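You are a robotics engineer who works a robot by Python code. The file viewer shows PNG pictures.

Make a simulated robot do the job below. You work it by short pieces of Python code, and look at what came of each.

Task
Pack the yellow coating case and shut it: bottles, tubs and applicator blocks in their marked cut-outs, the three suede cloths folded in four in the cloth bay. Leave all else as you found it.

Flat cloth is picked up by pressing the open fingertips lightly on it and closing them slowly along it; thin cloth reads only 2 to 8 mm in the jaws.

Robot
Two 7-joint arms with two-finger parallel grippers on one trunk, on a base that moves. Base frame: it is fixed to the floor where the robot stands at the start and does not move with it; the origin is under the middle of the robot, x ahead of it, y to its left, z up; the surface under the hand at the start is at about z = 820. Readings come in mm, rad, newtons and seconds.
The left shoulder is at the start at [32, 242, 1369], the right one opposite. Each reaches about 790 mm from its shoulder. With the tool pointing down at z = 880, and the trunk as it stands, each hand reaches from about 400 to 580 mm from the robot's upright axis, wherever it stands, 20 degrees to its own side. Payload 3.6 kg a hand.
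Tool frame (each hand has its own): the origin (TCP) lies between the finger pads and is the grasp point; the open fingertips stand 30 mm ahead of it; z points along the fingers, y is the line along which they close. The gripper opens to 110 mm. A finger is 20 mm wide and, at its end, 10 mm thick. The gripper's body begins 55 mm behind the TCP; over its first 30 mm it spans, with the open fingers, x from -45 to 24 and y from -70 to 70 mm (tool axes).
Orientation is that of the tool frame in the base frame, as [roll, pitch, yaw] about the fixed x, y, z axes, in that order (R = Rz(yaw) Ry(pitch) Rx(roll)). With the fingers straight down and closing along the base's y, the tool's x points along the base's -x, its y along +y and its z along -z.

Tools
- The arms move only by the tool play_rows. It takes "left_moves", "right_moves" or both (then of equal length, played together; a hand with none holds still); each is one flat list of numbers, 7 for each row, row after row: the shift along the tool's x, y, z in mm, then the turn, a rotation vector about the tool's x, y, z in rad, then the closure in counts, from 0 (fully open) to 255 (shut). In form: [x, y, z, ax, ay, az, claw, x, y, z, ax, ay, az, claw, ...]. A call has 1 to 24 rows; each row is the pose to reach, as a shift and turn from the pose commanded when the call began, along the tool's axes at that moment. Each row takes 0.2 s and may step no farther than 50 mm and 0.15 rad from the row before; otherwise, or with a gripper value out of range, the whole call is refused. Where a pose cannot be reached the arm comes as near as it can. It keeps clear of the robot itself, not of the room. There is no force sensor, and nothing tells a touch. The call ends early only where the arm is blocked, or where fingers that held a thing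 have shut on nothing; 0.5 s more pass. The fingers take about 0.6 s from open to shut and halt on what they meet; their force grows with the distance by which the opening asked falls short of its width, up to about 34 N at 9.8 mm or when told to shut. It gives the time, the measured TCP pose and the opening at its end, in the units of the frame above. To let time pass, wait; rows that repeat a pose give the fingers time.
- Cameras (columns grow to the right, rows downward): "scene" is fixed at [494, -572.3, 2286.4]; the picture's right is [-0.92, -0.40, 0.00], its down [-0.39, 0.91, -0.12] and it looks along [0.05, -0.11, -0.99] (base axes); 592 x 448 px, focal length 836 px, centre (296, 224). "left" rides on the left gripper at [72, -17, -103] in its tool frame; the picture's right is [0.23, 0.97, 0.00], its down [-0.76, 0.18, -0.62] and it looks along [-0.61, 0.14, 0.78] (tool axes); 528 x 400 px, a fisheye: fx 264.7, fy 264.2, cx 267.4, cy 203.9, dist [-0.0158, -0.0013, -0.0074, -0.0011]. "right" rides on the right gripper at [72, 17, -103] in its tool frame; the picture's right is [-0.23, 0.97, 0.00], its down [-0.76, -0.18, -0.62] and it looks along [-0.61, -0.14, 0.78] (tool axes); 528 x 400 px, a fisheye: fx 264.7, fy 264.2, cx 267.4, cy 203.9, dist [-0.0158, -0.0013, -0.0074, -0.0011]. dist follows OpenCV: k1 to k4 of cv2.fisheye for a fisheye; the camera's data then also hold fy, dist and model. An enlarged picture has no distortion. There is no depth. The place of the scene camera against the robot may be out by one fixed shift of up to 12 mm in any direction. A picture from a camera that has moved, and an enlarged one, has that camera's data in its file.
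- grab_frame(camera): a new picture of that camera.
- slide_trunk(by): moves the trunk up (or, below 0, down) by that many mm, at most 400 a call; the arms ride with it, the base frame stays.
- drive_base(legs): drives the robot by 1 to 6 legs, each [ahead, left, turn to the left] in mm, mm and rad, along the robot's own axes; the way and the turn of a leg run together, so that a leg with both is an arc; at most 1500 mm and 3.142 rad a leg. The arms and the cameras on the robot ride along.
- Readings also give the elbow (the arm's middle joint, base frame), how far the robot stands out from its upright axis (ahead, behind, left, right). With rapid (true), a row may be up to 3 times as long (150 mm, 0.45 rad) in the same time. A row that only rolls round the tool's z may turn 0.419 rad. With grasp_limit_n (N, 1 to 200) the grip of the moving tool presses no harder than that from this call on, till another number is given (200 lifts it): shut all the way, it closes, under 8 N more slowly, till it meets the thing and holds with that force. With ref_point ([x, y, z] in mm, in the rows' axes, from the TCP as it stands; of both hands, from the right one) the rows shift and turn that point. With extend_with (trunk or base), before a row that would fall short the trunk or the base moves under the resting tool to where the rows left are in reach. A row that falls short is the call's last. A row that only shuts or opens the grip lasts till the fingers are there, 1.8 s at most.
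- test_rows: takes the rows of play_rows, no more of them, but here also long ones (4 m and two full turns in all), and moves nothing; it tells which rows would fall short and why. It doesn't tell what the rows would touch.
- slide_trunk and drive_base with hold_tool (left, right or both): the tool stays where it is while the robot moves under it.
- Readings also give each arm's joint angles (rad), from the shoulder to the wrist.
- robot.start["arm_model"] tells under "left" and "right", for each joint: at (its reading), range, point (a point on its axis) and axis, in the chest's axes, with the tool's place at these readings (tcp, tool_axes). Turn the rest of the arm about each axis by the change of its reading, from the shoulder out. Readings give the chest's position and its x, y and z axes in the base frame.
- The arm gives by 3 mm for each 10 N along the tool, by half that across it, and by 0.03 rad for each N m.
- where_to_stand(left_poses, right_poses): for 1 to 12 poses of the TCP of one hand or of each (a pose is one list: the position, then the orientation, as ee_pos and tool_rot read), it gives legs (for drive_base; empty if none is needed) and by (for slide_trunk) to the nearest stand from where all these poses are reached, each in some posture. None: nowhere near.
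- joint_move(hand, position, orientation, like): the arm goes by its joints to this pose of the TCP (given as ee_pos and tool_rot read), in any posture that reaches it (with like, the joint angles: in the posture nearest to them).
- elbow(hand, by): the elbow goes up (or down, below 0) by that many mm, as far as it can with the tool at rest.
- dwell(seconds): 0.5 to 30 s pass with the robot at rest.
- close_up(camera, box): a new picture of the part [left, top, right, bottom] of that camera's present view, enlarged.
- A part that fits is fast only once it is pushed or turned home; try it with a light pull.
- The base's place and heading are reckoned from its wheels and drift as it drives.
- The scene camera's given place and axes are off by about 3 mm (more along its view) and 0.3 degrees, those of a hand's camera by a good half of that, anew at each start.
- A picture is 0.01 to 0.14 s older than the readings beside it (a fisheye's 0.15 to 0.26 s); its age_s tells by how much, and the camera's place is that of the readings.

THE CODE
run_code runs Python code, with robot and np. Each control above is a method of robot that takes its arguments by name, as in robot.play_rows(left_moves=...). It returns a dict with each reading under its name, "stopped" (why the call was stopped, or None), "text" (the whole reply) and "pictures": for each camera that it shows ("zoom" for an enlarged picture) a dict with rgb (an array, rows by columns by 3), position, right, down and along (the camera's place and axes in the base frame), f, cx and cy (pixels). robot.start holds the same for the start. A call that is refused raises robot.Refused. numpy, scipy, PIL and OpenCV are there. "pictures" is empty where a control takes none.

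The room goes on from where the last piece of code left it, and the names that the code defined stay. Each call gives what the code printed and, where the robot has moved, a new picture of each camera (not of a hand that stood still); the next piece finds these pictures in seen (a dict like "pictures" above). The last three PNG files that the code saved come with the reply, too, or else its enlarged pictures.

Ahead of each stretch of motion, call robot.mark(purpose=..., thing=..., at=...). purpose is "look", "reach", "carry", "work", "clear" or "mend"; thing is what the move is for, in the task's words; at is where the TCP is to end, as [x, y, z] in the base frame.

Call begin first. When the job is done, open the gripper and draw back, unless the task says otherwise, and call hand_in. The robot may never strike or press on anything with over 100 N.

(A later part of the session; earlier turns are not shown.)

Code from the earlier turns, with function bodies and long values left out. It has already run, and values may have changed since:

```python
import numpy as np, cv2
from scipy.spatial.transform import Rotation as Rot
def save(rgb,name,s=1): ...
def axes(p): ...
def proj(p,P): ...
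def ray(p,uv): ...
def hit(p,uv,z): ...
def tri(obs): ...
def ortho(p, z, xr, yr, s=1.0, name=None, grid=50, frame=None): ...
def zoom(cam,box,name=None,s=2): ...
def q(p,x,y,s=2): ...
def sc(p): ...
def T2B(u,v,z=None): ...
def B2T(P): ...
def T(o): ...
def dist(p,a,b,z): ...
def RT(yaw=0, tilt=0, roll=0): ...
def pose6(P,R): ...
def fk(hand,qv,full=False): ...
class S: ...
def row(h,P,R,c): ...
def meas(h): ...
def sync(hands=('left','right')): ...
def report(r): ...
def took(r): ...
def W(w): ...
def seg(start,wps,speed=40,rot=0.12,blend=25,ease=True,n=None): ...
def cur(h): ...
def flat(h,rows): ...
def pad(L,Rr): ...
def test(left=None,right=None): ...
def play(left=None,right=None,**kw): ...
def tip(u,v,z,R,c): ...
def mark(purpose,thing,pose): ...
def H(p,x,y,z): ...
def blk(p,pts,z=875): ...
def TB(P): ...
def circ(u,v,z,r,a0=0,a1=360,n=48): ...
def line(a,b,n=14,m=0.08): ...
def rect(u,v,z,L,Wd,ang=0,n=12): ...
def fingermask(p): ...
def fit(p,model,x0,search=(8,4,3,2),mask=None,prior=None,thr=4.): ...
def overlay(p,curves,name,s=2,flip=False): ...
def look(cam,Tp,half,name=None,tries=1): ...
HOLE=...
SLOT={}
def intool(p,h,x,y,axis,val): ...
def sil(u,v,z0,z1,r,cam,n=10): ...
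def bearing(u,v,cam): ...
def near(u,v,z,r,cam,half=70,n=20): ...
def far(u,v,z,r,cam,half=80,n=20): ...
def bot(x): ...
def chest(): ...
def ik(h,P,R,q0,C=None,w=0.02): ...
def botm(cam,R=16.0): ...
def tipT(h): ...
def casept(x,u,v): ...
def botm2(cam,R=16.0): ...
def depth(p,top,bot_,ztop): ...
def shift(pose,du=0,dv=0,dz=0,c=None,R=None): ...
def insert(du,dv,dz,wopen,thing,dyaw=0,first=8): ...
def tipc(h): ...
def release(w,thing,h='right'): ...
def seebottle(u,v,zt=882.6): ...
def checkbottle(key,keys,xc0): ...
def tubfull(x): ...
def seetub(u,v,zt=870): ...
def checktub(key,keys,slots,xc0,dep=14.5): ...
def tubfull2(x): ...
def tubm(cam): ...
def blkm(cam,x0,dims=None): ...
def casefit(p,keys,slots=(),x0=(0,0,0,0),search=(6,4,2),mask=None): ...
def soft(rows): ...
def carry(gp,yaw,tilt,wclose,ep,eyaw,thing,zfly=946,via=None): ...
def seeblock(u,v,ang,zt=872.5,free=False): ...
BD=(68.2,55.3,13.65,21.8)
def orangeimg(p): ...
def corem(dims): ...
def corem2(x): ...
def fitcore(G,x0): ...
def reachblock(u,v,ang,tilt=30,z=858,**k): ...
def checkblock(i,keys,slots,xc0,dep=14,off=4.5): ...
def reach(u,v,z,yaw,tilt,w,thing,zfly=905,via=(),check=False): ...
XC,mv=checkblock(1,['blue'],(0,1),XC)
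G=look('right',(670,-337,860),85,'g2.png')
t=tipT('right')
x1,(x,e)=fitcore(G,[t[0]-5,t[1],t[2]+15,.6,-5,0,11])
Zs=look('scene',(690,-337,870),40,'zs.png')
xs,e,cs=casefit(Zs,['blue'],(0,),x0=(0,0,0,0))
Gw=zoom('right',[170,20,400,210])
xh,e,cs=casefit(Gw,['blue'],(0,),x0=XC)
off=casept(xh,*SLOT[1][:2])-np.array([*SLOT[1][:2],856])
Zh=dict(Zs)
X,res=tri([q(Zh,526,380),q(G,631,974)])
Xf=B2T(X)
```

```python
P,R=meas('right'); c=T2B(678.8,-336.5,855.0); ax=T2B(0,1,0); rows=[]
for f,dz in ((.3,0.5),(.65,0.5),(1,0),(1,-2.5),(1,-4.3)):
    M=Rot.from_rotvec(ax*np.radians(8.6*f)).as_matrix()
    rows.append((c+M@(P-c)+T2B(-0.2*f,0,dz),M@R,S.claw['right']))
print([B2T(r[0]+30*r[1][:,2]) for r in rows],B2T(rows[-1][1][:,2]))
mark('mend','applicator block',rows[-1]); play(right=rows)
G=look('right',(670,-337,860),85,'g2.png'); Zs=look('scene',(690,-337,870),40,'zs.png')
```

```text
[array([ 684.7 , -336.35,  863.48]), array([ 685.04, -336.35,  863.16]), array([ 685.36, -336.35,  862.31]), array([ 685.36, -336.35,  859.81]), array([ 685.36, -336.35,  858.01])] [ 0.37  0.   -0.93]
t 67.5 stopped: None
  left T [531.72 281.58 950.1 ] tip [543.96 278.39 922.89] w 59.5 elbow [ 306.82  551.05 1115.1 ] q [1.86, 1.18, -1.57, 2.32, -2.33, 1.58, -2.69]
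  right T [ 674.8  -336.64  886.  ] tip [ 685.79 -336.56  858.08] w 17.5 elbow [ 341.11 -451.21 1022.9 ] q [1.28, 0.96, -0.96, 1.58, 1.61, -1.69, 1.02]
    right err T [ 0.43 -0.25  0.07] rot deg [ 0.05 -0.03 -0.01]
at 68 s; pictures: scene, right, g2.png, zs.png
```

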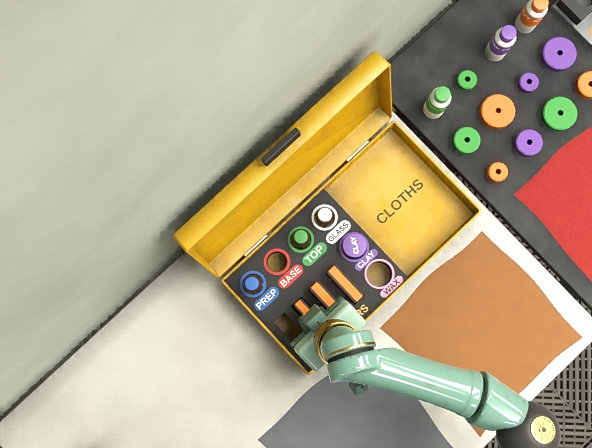

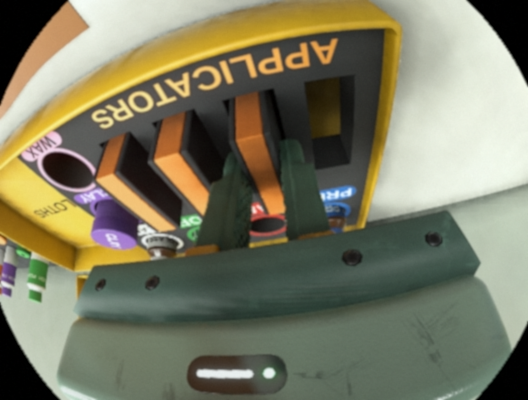

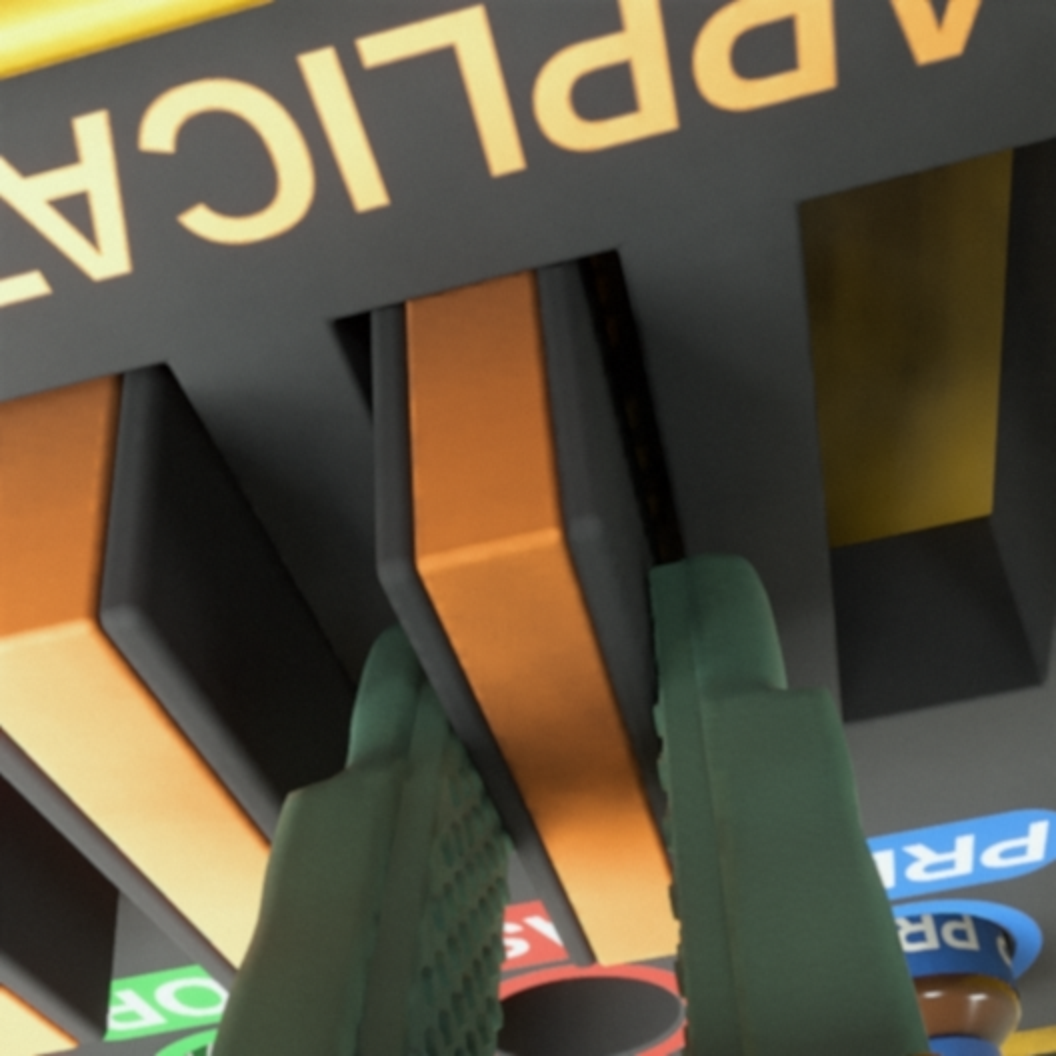

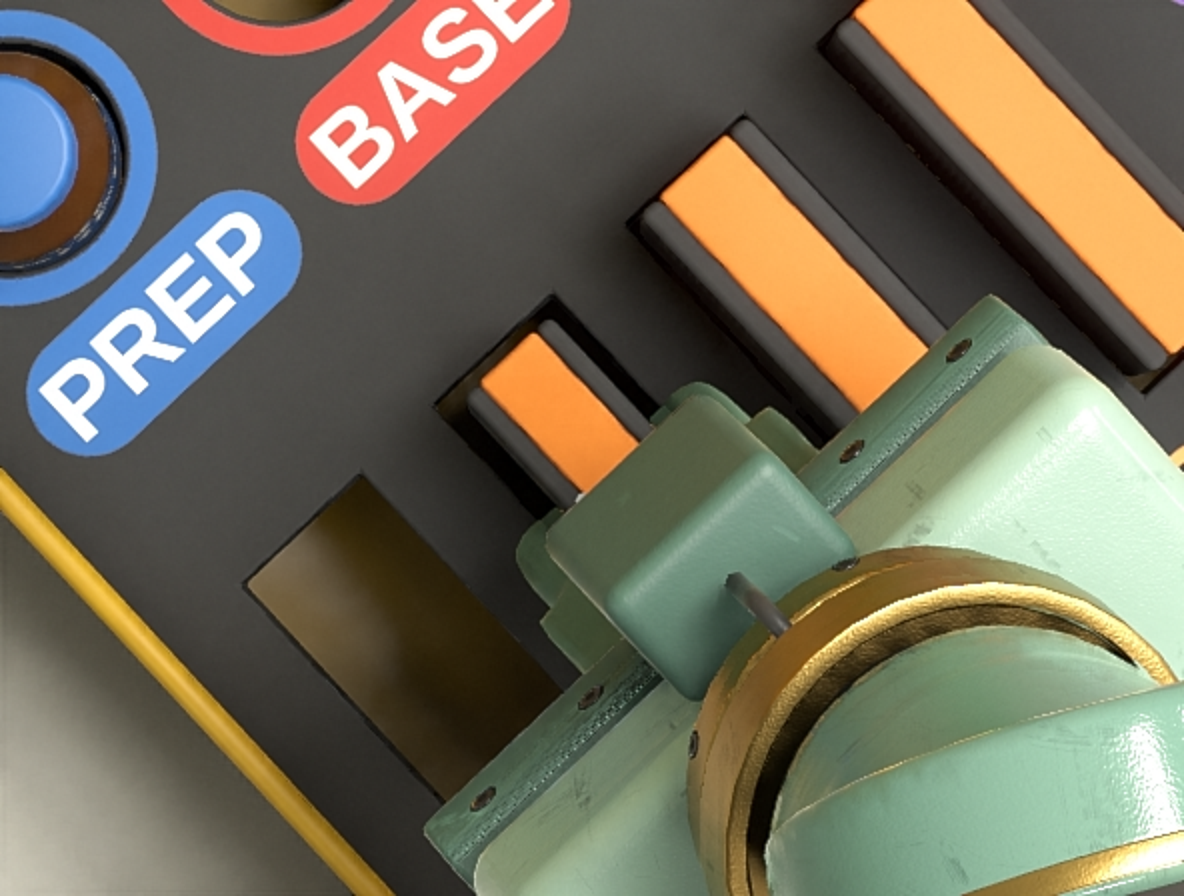

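```python
release(27,'applicator block')
reach(754.3,101.4,857.5,30,30,60,'WAX tub',zfly=908)
xt=seetub(751.8,99.8,871)
Zs=look('scene',(690,-360,870),50,'zs.png')
```

```text
t 68.2 stopped: None
  left T [531.72 281.58 950.1 ] tip [543.96 278.39 922.89] w 59.5 elbow [ 306.82  551.05 1115.1 ] q [1.86, 1.18, -1.57, 2.32, -2.33, 1.58, -2.69]
  right T [ 674.94 -336.7   886.1 ] tip [ 685.92 -336.59  858.18] w 27.5 elbow [ 341.11 -451.21 1022.9 ] q [1.28, 0.96, -0.96, 1.58, 1.61, -1.69, 1.02]
    right err T [ 0.56 -0.3   0.17] rot deg [ 0.05 -0.03  0.11]
t 71.8 stopped: None
  left T [531.55 281.72 950.1 ] tip [543.79 278.54 922.89] w 59.5 elbow [ 306.82  551.05 1115.1 ] q [1.86, 1.18, -1.57, 2.32, -2.33, 1.58, -2.69]
  right T [740.97  94.5  882.6 ] tip [753.92 102.   856.6 ] w 58.5 elbow [ 458.06 -160.68 1021.9 ] q [1.48, -0.07, -1.15, 0.93, 1.27, -1.45, 0.81]
    right err T [-0.34  0.6  -0.88] rot deg [-0.03  0.09  0.11]
tub [752.3   99.65 872.14] (78, 118, 0.5) tip [753.92 102.   856.6 ]
at 72 s; pictures: scene, right, g.png, zs.png
```

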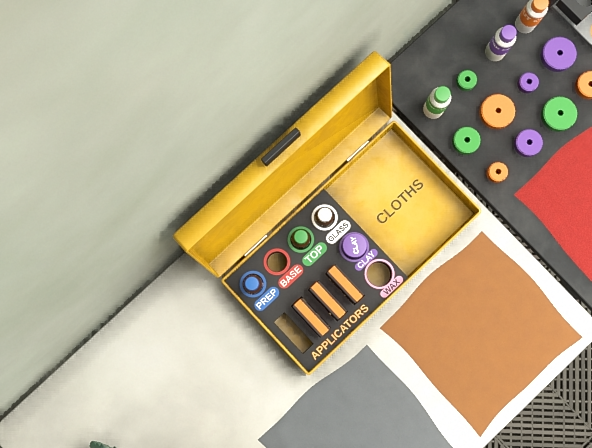

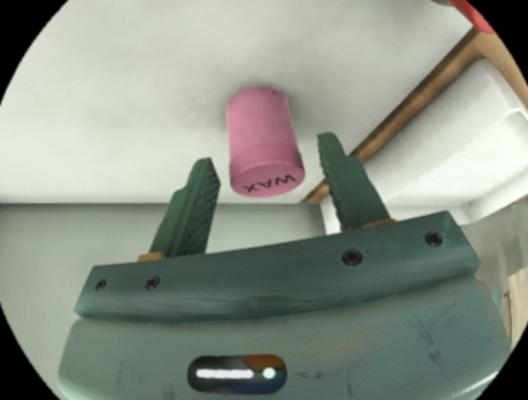

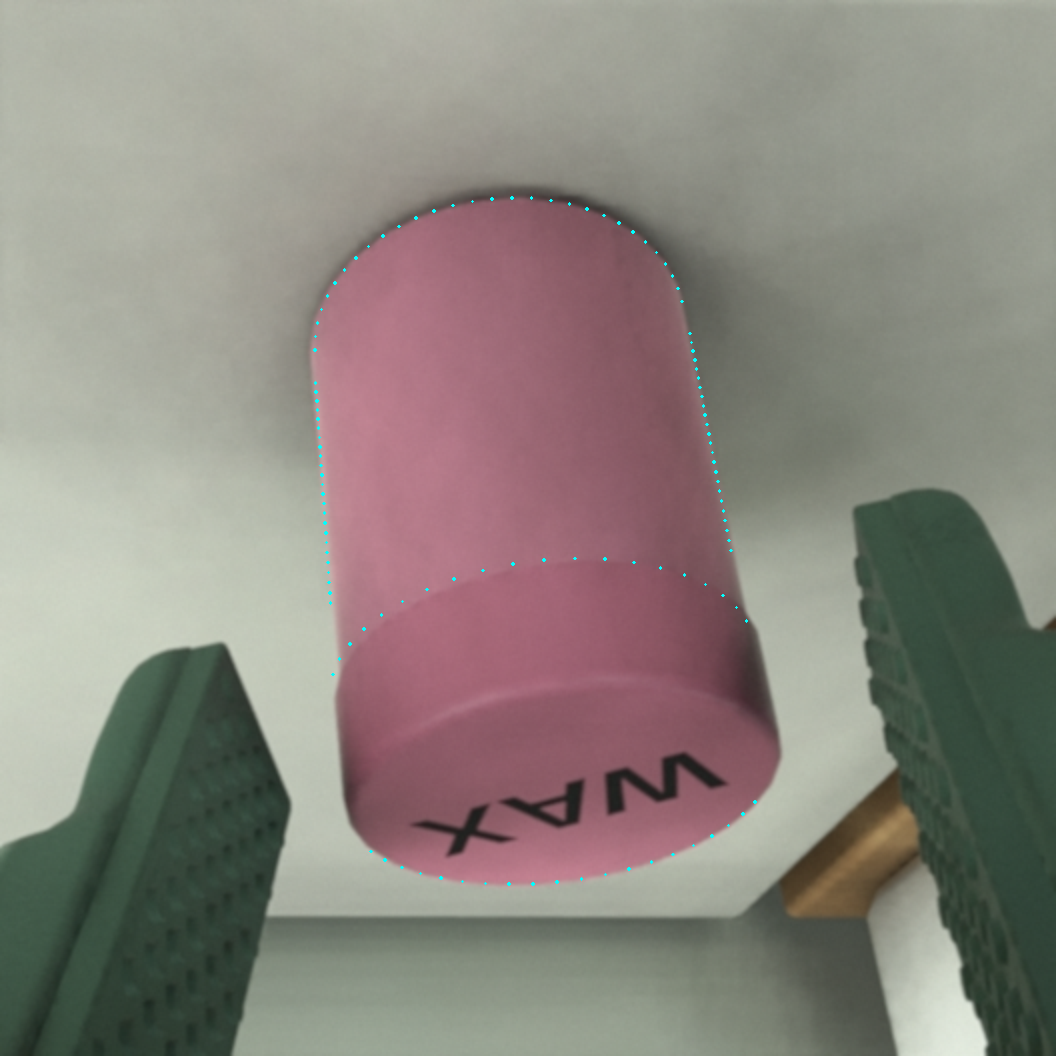

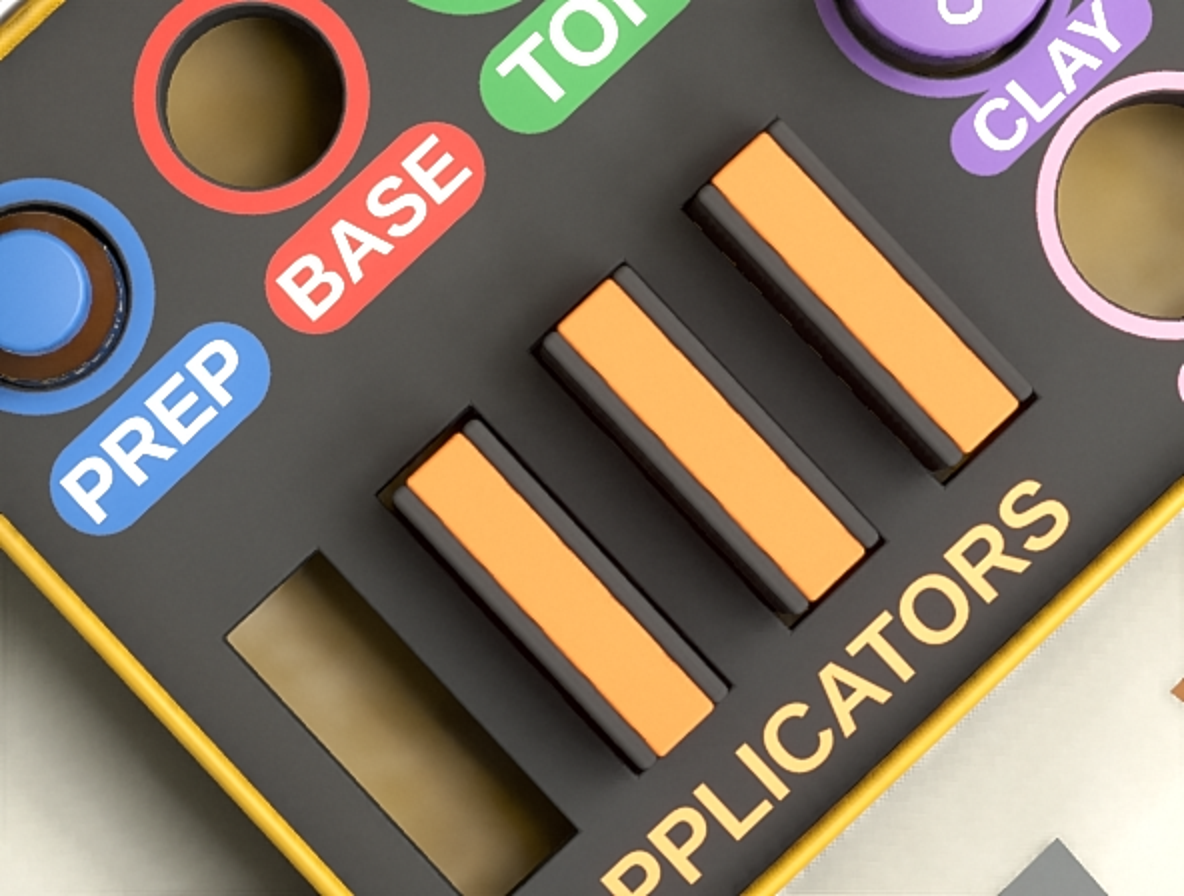

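```python
def checktub(key,keys,slots,xc0,dep=14.5):
    took(robot.dwell(seconds=0.5))
    t=tipT('right'); Gw=zoom('right',[150,10,380,170]); xc,e,cs=casefit(Gw,keys,slots,x0=xc0); h=casept(xc,*HOLE[key][:2]); print('case',xc,e,'hole',h)
    G2=look('right',(t[0]-3,t[1],t[2]-18),66); m=tubm(G2['position']); P,R=meas('right'); a=np.arctan2(*B2T(R[:,2])[1::-1])
    x,e=fit(G2,m,[t[0]-3*np.cos(a),t[1]-3*np.sin(a),t[2]+dep,0,0],(10,6,4,3,2),prior=[5,5,5,1,1],thr=2); b=np.r_[x[:2]+x[3:],x[2]-55]; print('tub',x,e,'rel tip',x[:3]-t,'bottom',b,'=> move',h-b-[0,0,29.3])
    overlay(G2,m(x)+cs,'g.png'); overlay(Gw,cs,'g2.png'); return xc,h-b-[0,0,29.3]
carry((754.7,101.3,857.6),30,30,33,(654.3,-473,908),-12,'WAX tub',zfly=937)
XC,mv=checktub('wax',['wax','clay'],(),(1.5,-.3,-4.8,.5))
```

```text
t 76.5 stopped: None
  left T [531.58 281.41 950.2 ] tip [543.81 278.22 922.99] w 59.5 elbow [ 306.78  551.14 1114.  ] q [1.86, 1.18, -1.57, 2.32, -2.33, 1.58, -2.69]
  right T [ 638.44 -470.44  934.2 ] tip [ 653.19 -473.61  908.27] w 40.0 elbow [ 262.15 -503.09 1060.  ] q [1.21, 1.28, -0.86, 1.64, 1.6, -1.49, 0.95]
    right err T [-1.19 -0.56  0.22] rot deg [-0.05 -0.2  -0.24]
t 77.0 stopped: None
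  left T [531.58 281.41 950.2 ] tip [543.81 278.22 922.99] w 59.5 elbow [ 306.78  551.14 1114.  ] q [1.86, 1.18, -1.57, 2.32, -2.33, 1.58, -2.69]
  right T [ 637.76 -470.63  934.3 ] tip [ 652.51 -473.79  908.37] w 40.0 elbow [ 261.42 -503.41 1060.  ] q [1.2, 1.29, -0.85, 1.64, 1.6, -1.49, 0.95]
case [ 1.73 -0.75 -6.28  0.43] (82, 192, 0.24) hole [ 651.6  -473.12  849.72]
tub [ 650.25 -472.78  923.88   -0.6    -0.51] (105, 118, 0.24) rel tip [-2.26  1.02 15.51] bottom [ 649.66 -473.28  868.88] => move [  1.95   0.17 -48.46]
at 77 s; pictures: scene, right, g.png, g2.png
```

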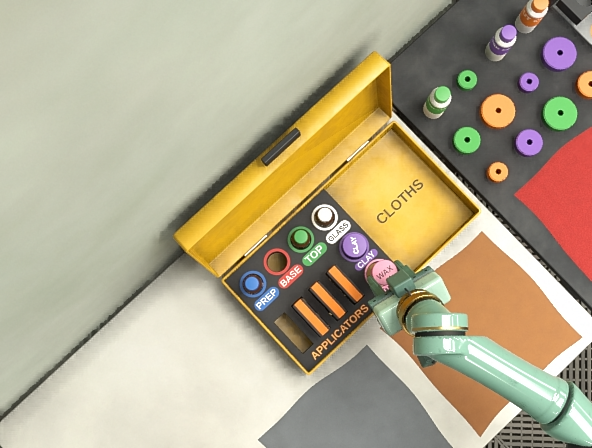

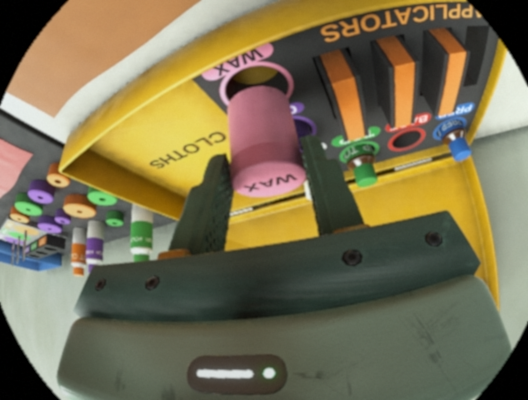

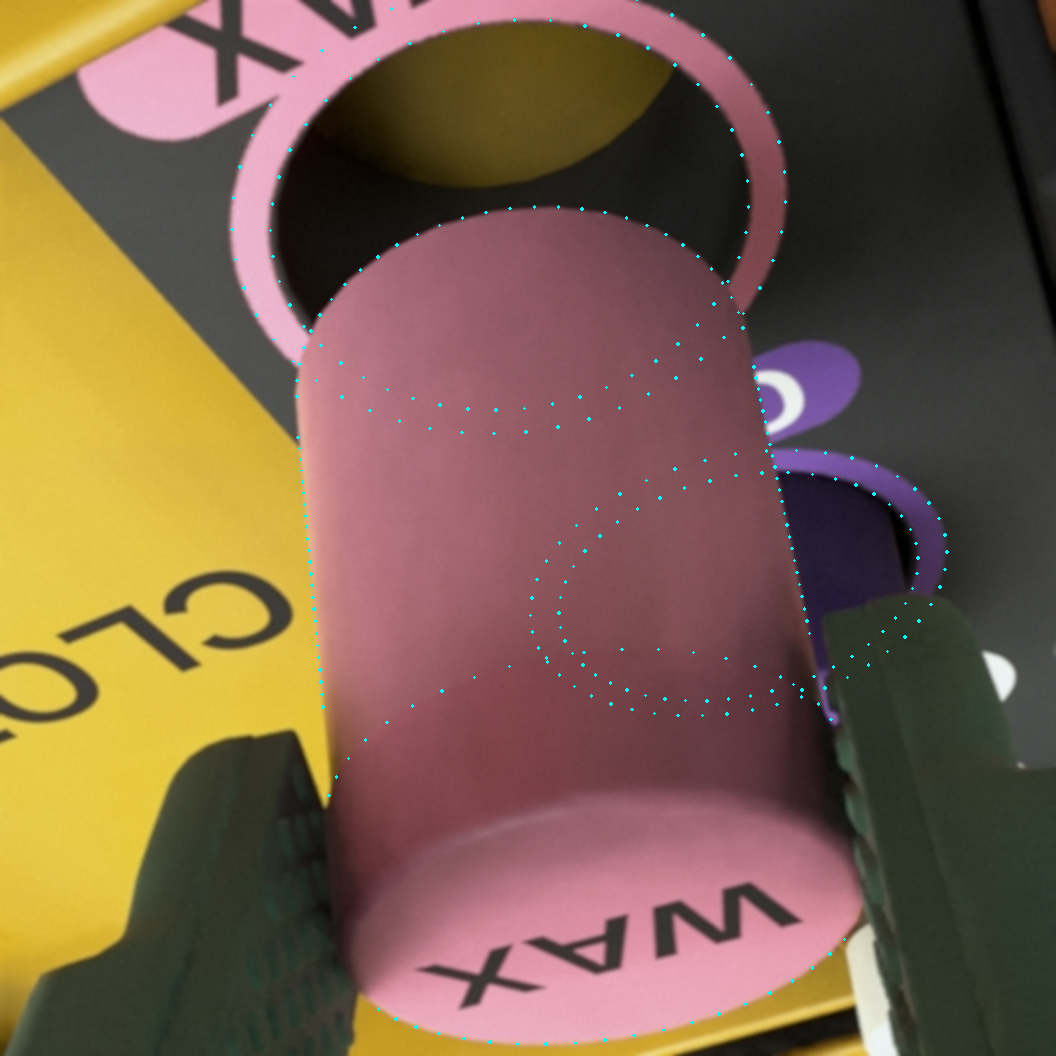

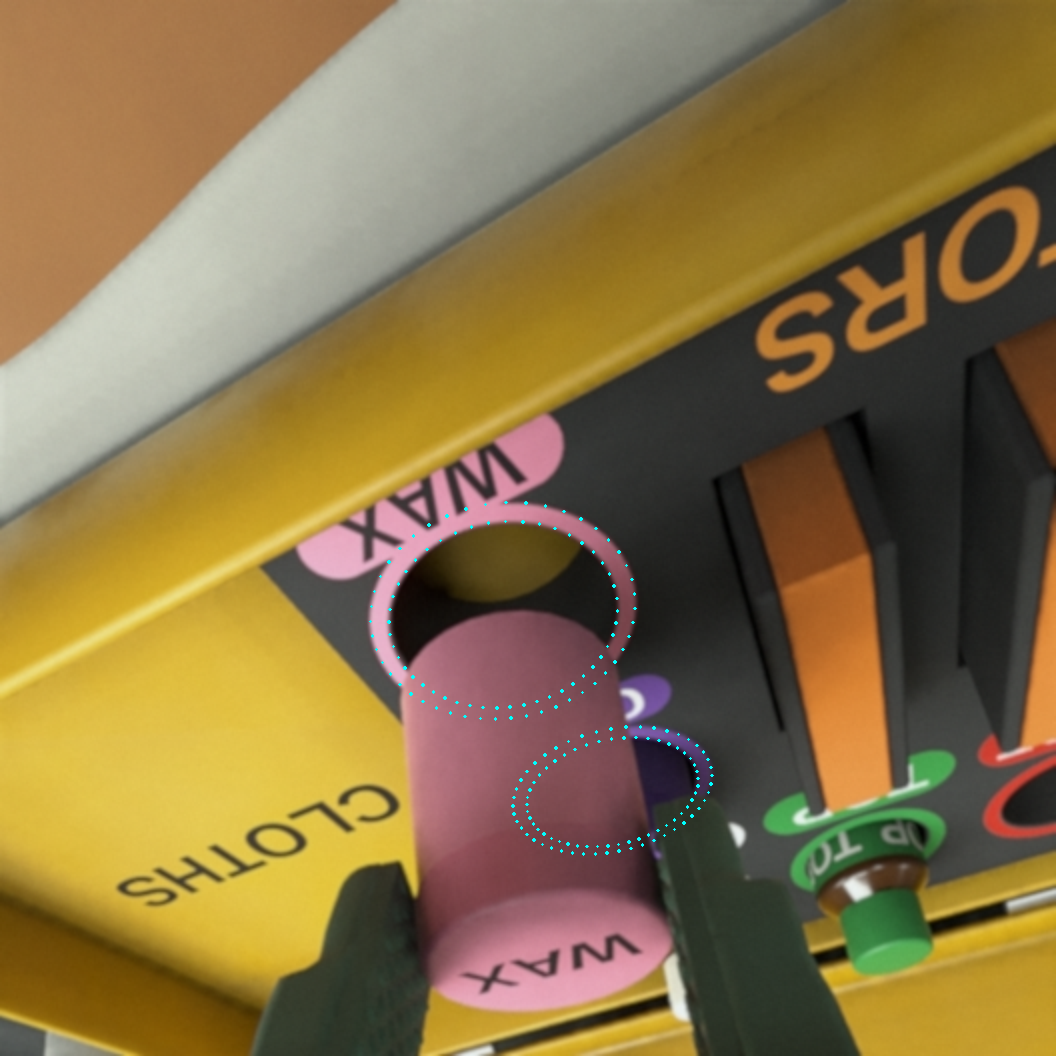

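```python
Zs=look('scene',(665,-465,890),37)
xs,e,cs=casefit(Zs,['clay'],(3,),x0=(0,0,0,0)); print(xs,e)
m=lambda x:[circ(x[0],x[1],928,20.5,-75,75,30)]
x,e=fit(Zs,m,[648.5,-471.5],(12,6,3,2)); print('tub top',x,e,'hole',HOLE['wax'][:2],'move',np.array(HOLE['wax'][:2])-x)
overlay(Zs,m(x),'zs.png')
```

```text
[-0.05  0.2   1.39  0.01] (96, 132, 0.34)
tub top [ 646.92 -471.78] (24, 30, 0.38) hole (np.float64(649.3290940423457), np.float64(-471.6878287296052)) move [2.41 0.09]
at 77 s; pictures: zs.png
```

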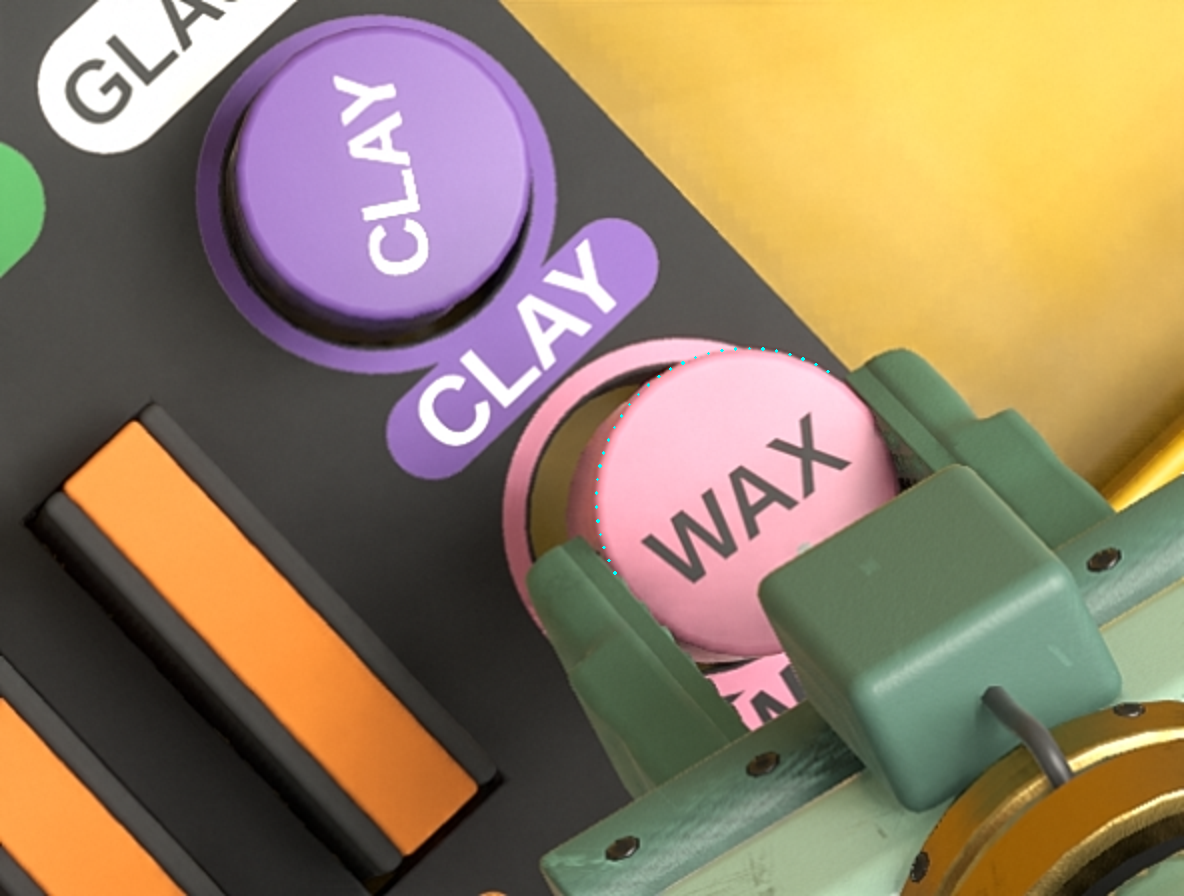

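```python
insert(1.9,0.2,-47.0,50,'WAX tub')
G=look('right',(651,-473,860),75,'g2.png')
```

```text
t 78.6 stopped: None
  left T [531.63 281.54 950.2 ] tip [543.87 278.35 922.99] w 59.5 elbow [ 306.78  551.14 1114.  ] q [1.86, 1.18, -1.57, 2.32, -2.33, 1.58, -2.69]
  right T [ 640.   -469.76  887.4 ] tip [ 654.75 -472.93  861.47] w 40.0 elbow [ 261.49 -501.31 1047.1 ] q [1.11, 1.27, -0.88, 1.62, 1.5, -1.35, 0.93]
    right err T [0.34 0.67 0.1 ] rot deg [0. 0. 0.]
at 79 s; pictures: scene, right, g2.png
```

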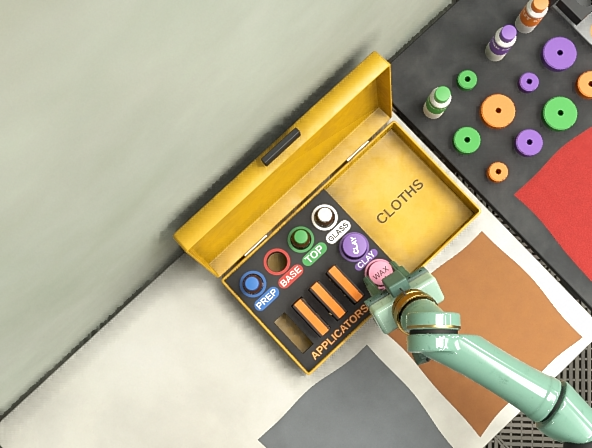

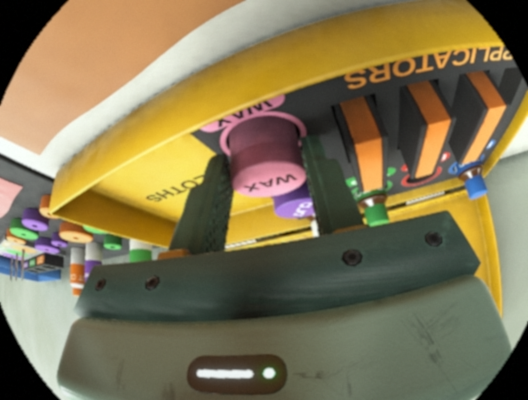

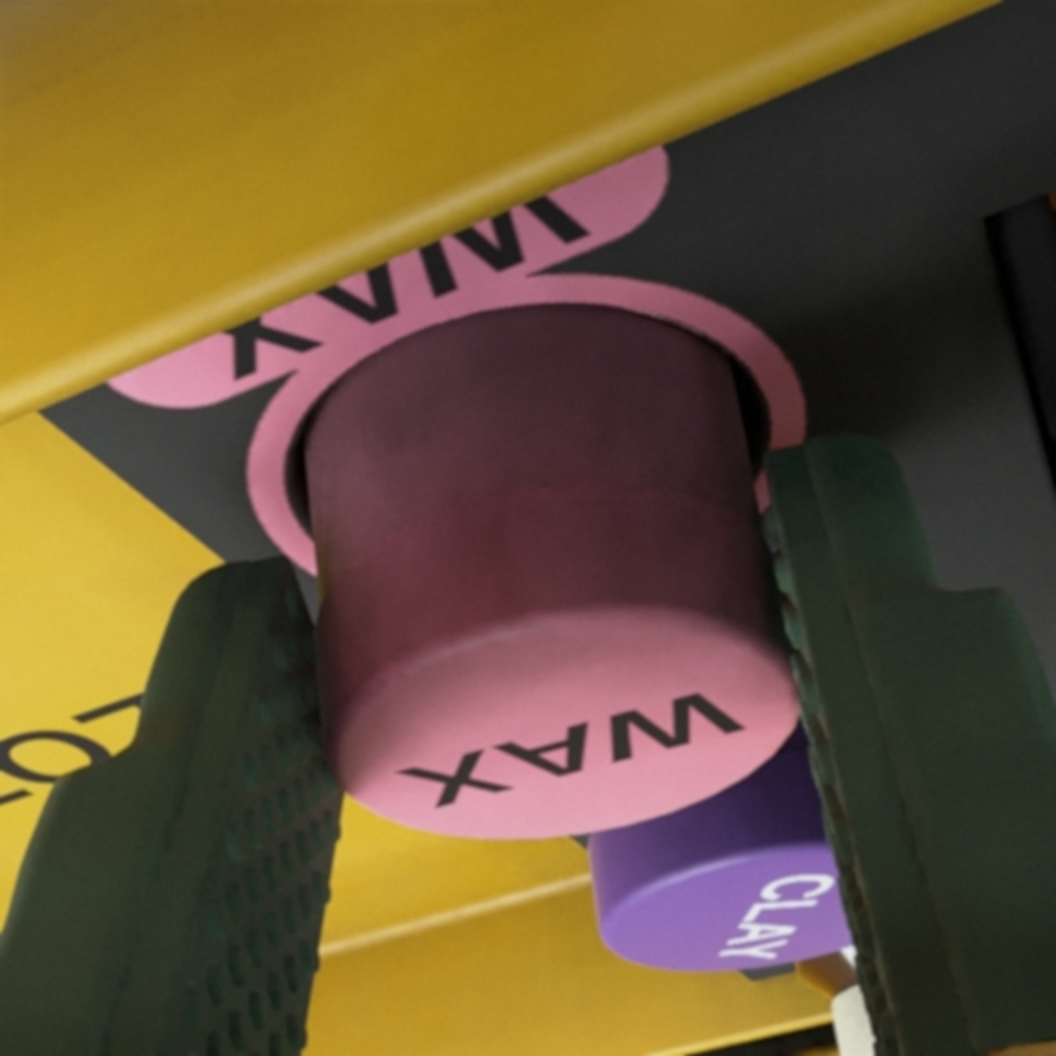

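```python
release(50,'WAX tub')
reach(624.2,121,869.5,30,30,44,'BASE bottle',zfly=912)
xb=seebottle(621.5,119.5)
```

```text
t 79.4 stopped: None
  left T [531.54 281.5  950.2 ] tip [543.77 278.31 922.99] w 59.5 elbow [ 306.78  551.14 1114.  ] q [1.86, 1.18, -1.57, 2.32, -2.33, 1.58, -2.69]
  right T [ 639.7  -469.57  887.5 ] tip [ 654.4  -472.72  861.54] w 50.0 elbow [ 261.49 -501.31 1047.1 ] q [1.11, 1.27, -0.88, 1.62, 1.5, -1.35, 0.93]
    right err T [0.04 0.86 0.2 ] rot deg [0.07 0.09 0.  ]
t 83.8 stopped: None
  left T [531.64 281.76 950.1 ] tip [543.88 278.58 922.89] w 59.5 elbow [ 306.78  551.14 1114.  ] q [1.86, 1.18, -1.57, 2.32, -2.33, 1.58, -2.69]
  right T [610.76 113.34 894.  ] tip [623.81 120.76 868.03] w 44.0 elbow [ 454.1 -207.   994.9] q [1.41, 0.08, -1.27, 1.59, 1.34, -1.8, 1.41]
    right err T [-0.45 -0.16 -1.48] rot deg [-0.22 -0.05 -0.01]
bottle [622.19 121.14 883.28] (93, 120, 0.27) tip [623.81 120.76 868.03]
at 84 s; pictures: scene, right, g.png
```

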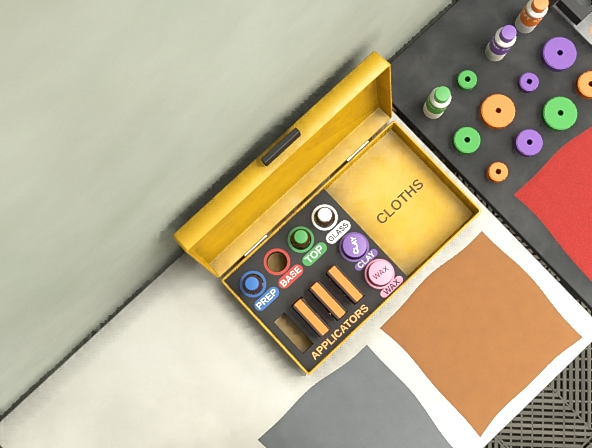

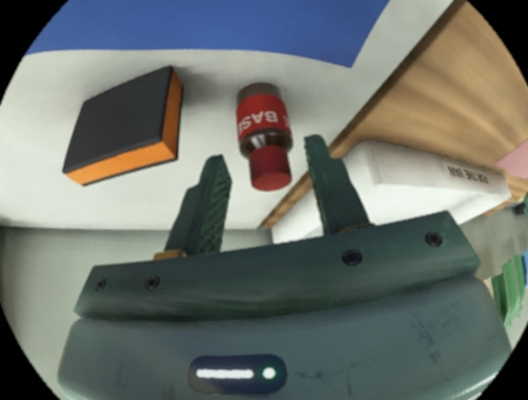

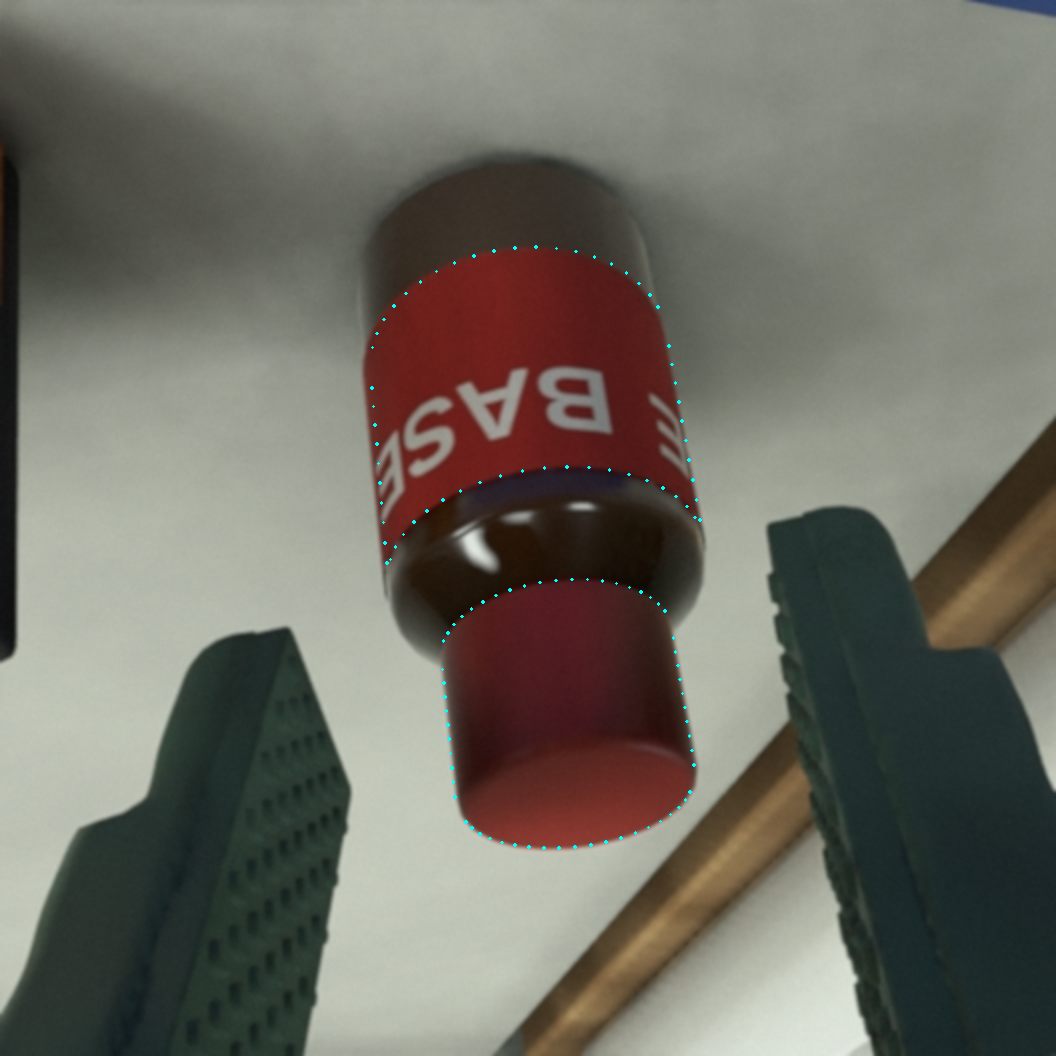

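```python
GD=look('right',(624,34,848),72); x0=[624.3,34.5,872.3,-62.5]; m=blkm(GD['position'],x0,BD); XD2,e=fit(GD,m,x0,(12,8,4,3,2),prior=[9,9,2,3]); print('D',XD2,e); overlay(GD,m(XD2),'gd.png')
carry((624.7,122.6,870),30,30,15,(789.5,-358.3,920),-8,'BASE bottle',zfly=953)
took(robot.dwell(seconds=0.5))
XC,mv=checkbottle('red',['red','blue','green'],(2,-.3,-4.2,.6))
```

```text
D [623.14  35.35 876.24 -62.28] (88, 134, 0.52)
t 85.8 stopped: stopped in row 7 (right hand): the held thing left the tool; the commanded pose is now the measured one
  left T [531.74 281.04 950.  ] tip [543.92 277.87 922.77] w 59.5 elbow [ 306.67  550.88 1115.  ] q [1.86, 1.18, -1.57, 2.32, -2.33, 1.58, -2.69]
  right T [628.81  64.05 979.5 ] tip [642.14  70.84 953.5 ] w 13.0 elbow [ 466.48 -237.71 1043.2 ] q [1.56, 0.17, -1.15, 1.66, 1.59, -1.97, 1.49]
    right err T [-145.83  420.26   33.52] rot deg [ 0.44 -0.02 34.24]
clock: 85.8
left_ee_pos: [599.7, 45.7, 950.0]
left_tool_rot: [3.137, 0.433, 2.466]
left_grip_width: 59.5
left_joint angles: [1.859, 1.183, -1.574, 2.321, -2.328, 1.578, -2.693]
left_elbow: [500.9, 382.9, 1115.0]
right_ee_pos: [602.2, -192.0, 979.5]
right_tool_rot: [3.133, 0.522, -3.098]
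right_grip_width: 13.0
right_joint angles: [1.557, 0.175, -1.154, 1.658, 1.588, -1.974, 1.491]
right_elbow: [333.0, -404.0, 1043.2]
right joints allow a turn about the tool's z of: [1.396, -4.363]
trunk travel left (down, up): [-223.0, 540.0]
robot x, y, heading: [68.7, 5.7, -0.412]
stands out: [600.0, 320.0, 580.0, 340.0]
chest position: [143.2, -28.3, 1110.1]
chest axes: [[0.893, -0.3896, -0.2255], [0.4, 0.9165, 0.0006], [0.2064, -0.0908, 0.9743]]
stopped in row 7 (right hand): the held thing left the tool; the commanded pose is now the measured one
Traceback (most recent call last):
  File "code61", line 2, in <module>
    carry((624.7,122.6,870),30,30,15,(789.5,-358.3,920),-8,'BASE bottle',zfly=953)
    ~~~~~^^^^^^^^^^^^^^^^^^^^^^^^^^^^^^^^^^^^^^^^^^^^^^^^^^^^^^^^^^^^^^^^^^^^^^^^^
  File "code42", line 14, in carry
    mark('carry',thing,end); play(right=rows)
                             ~~~~^^^^^^^^^^^^
RuntimeError: stopped: stopped in row 7 (right hand): the held thing left the tool; the commanded pose is now the measured one
at 86 s; pictures: scene, right, gd.png
```

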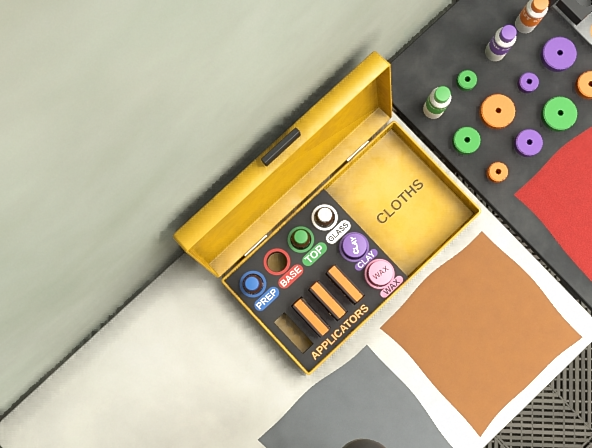

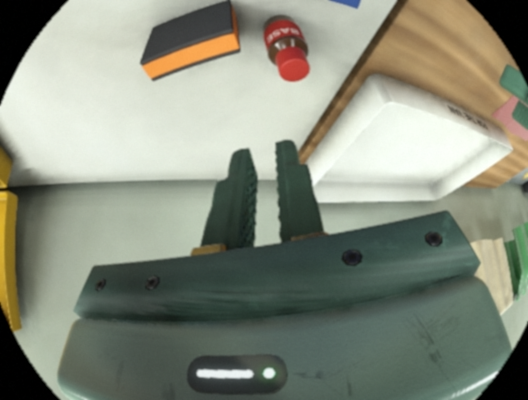

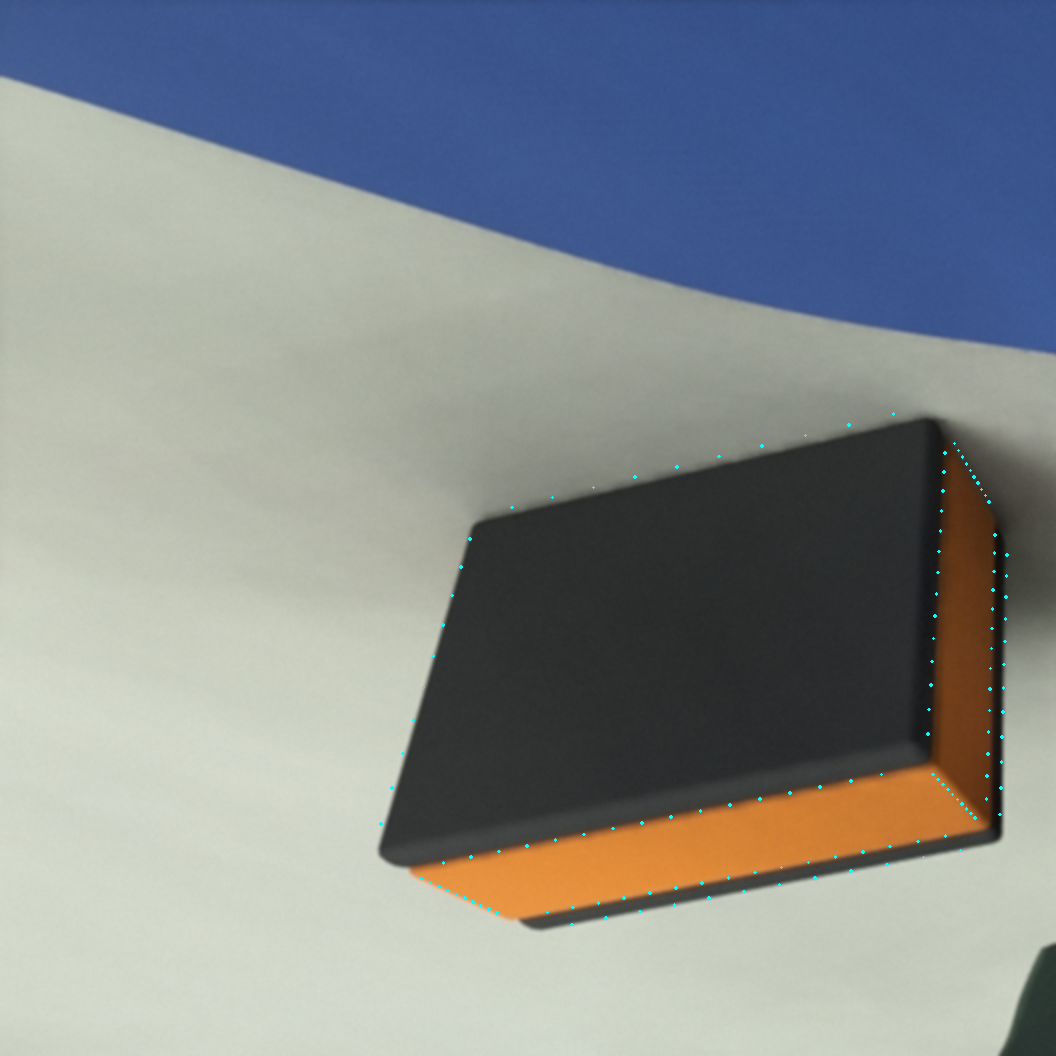

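```python
S.claw['right']=W(15)
took(robot.dwell(seconds=0.5))
G=look('right',(622,121,860),55); m=botm(G['position']); x,e=fit(G,m,[622,121,883],(16,10,5,3,2)); print(x,e); overlay(G,m(x),'g2.png')
sync(['right']); s=cur('right'); R=RT(30,30)
u,v=x[0]+2.6,x[1]+1.5
g=tip(u,v,869.6,R,W(44))
rows=seg(s,[tip(u-6,v-8,925,R,W(44)),tip(u-6,v-3.5,900,R,W(44))],speed=36,blend=8,ease=False)+[tip(u-2.5,v-1.5,882,R,W(44)),tip(u-.3,v-.2,871.5,R,W(44)),g]
if e[0]>70:
    mark('mend','BASE bottle',g); play(right=rows); xb=seebottle(x[0],x[1])
```

```text
t 86.3 stopped: None
  left T [531.64 281.76 950.1 ] tip [543.88 278.58 922.89] w 59.5 elbow [ 306.67  550.88 1115.  ] q [1.86, 1.18, -1.57, 2.32, -2.33, 1.58, -2.69]
  right T [628.96  65.21 979.5 ] tip [642.3  72.  953.5] w 16.0 elbow [ 466.48 -237.71 1043.2 ] q [1.56, 0.17, -1.15, 1.66, 1.59, -1.97, 1.49]
[640.47 130.91 852.26] (16, 120, 1.74)
at 86 s; pictures: scene, right, g2.png
```

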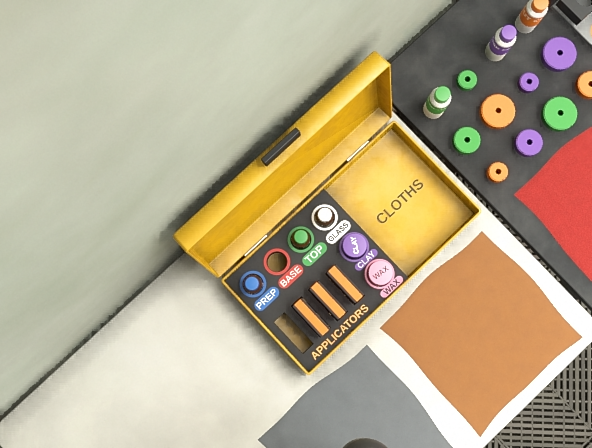

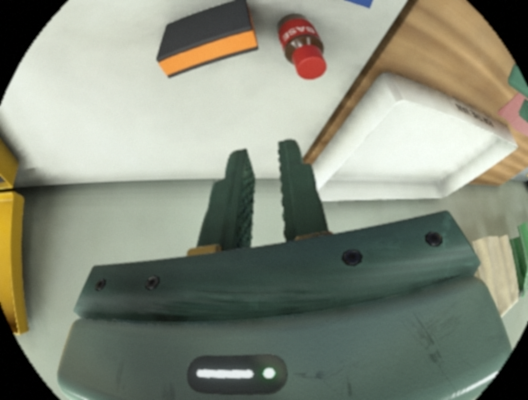

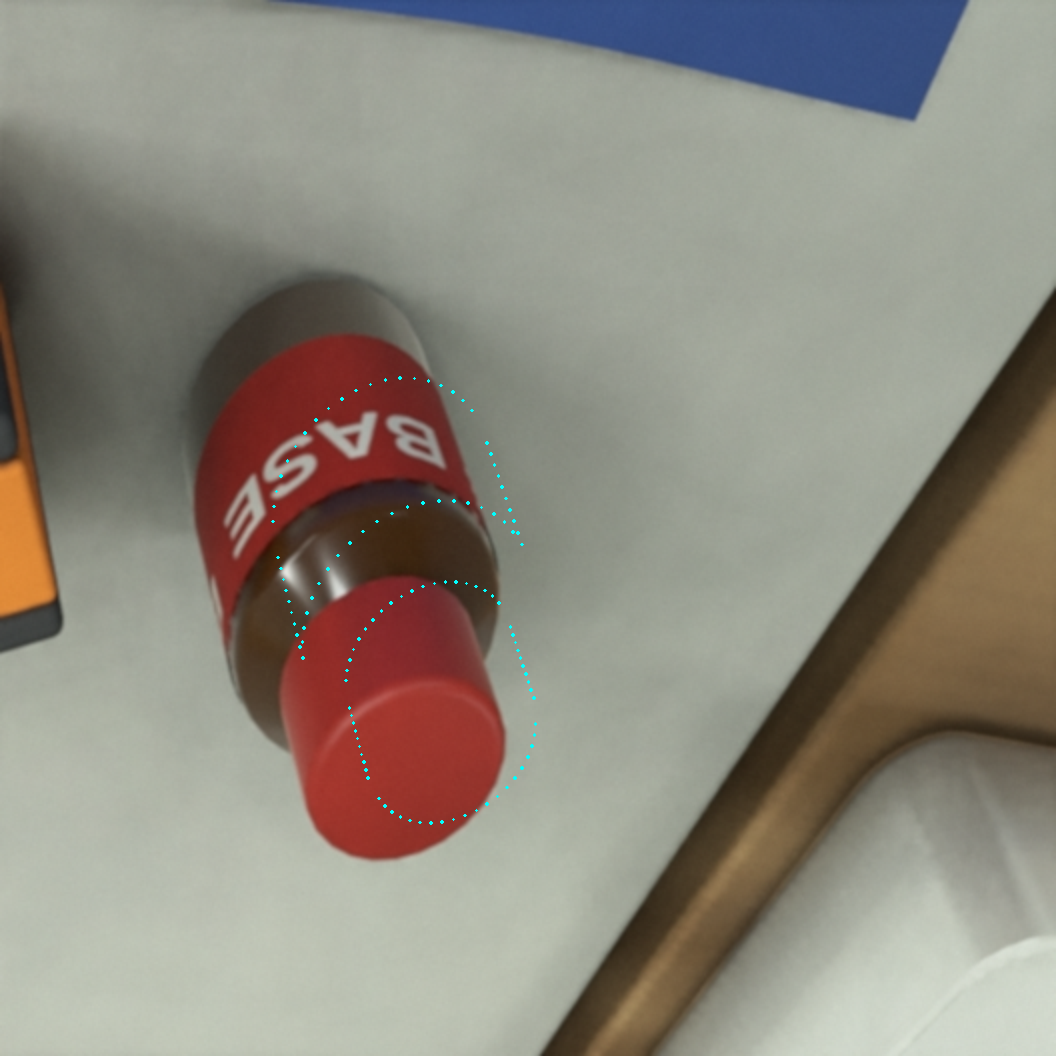

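```python
c0=H(G,406,769,883); print(c0)
x,e=fit(G,m,c0,(10,5,3,2)); print(x,e); overlay(G,m(x),'g2.png')
sync(['right']); s=cur('right'); R=RT(30,30)
u,v=x[0]+2.6,x[1]+1.5
g=tip(u,v,869.6,R,W(44))
rows=seg(s,[tip(u-6,v-8,925,R,W(44)),tip(u-6,v-3.5,900,R,W(44))],speed=30,blend=8,ease=False)+[tip(u-2.5,v-1.5,882,R,W(44)),tip(u-.3,v-.2,871.5,R,W(44)),g]
if e[0]>70:
    mark('mend','BASE bottle',g); play(right=rows); xb=seebottle(x[0],x[1])
```

```text
[622.8  109.31 883.  ]
[623.59 109.33 883.16] (91, 120, 0.53)
t 87.7 stopped: None
  left T [531.59 281.63 950.2 ] tip [543.83 278.45 922.99] w 59.5 elbow [ 306.67  550.88 1115.  ] q [1.86, 1.18, -1.57, 2.32, -2.33, 1.58, -2.69]
  right T [613.38 102.81 895.7 ] tip [626.32 110.31 869.7 ] w 44.0 elbow [ 453.32 -214.97  992.  ] q [1.4, 0.1, -1.24, 1.62, 1.35, -1.81, 1.39]
    right err T [ 0.17 -0.52  0.12] rot deg [ 0.07  0.1  -0.06]
bottle [623.69 109.77 882.48] (92, 120, 0.44) tip [626.32 110.31 869.7 ]
at 88 s; pictures: scene, right, g2.png, g.png
```

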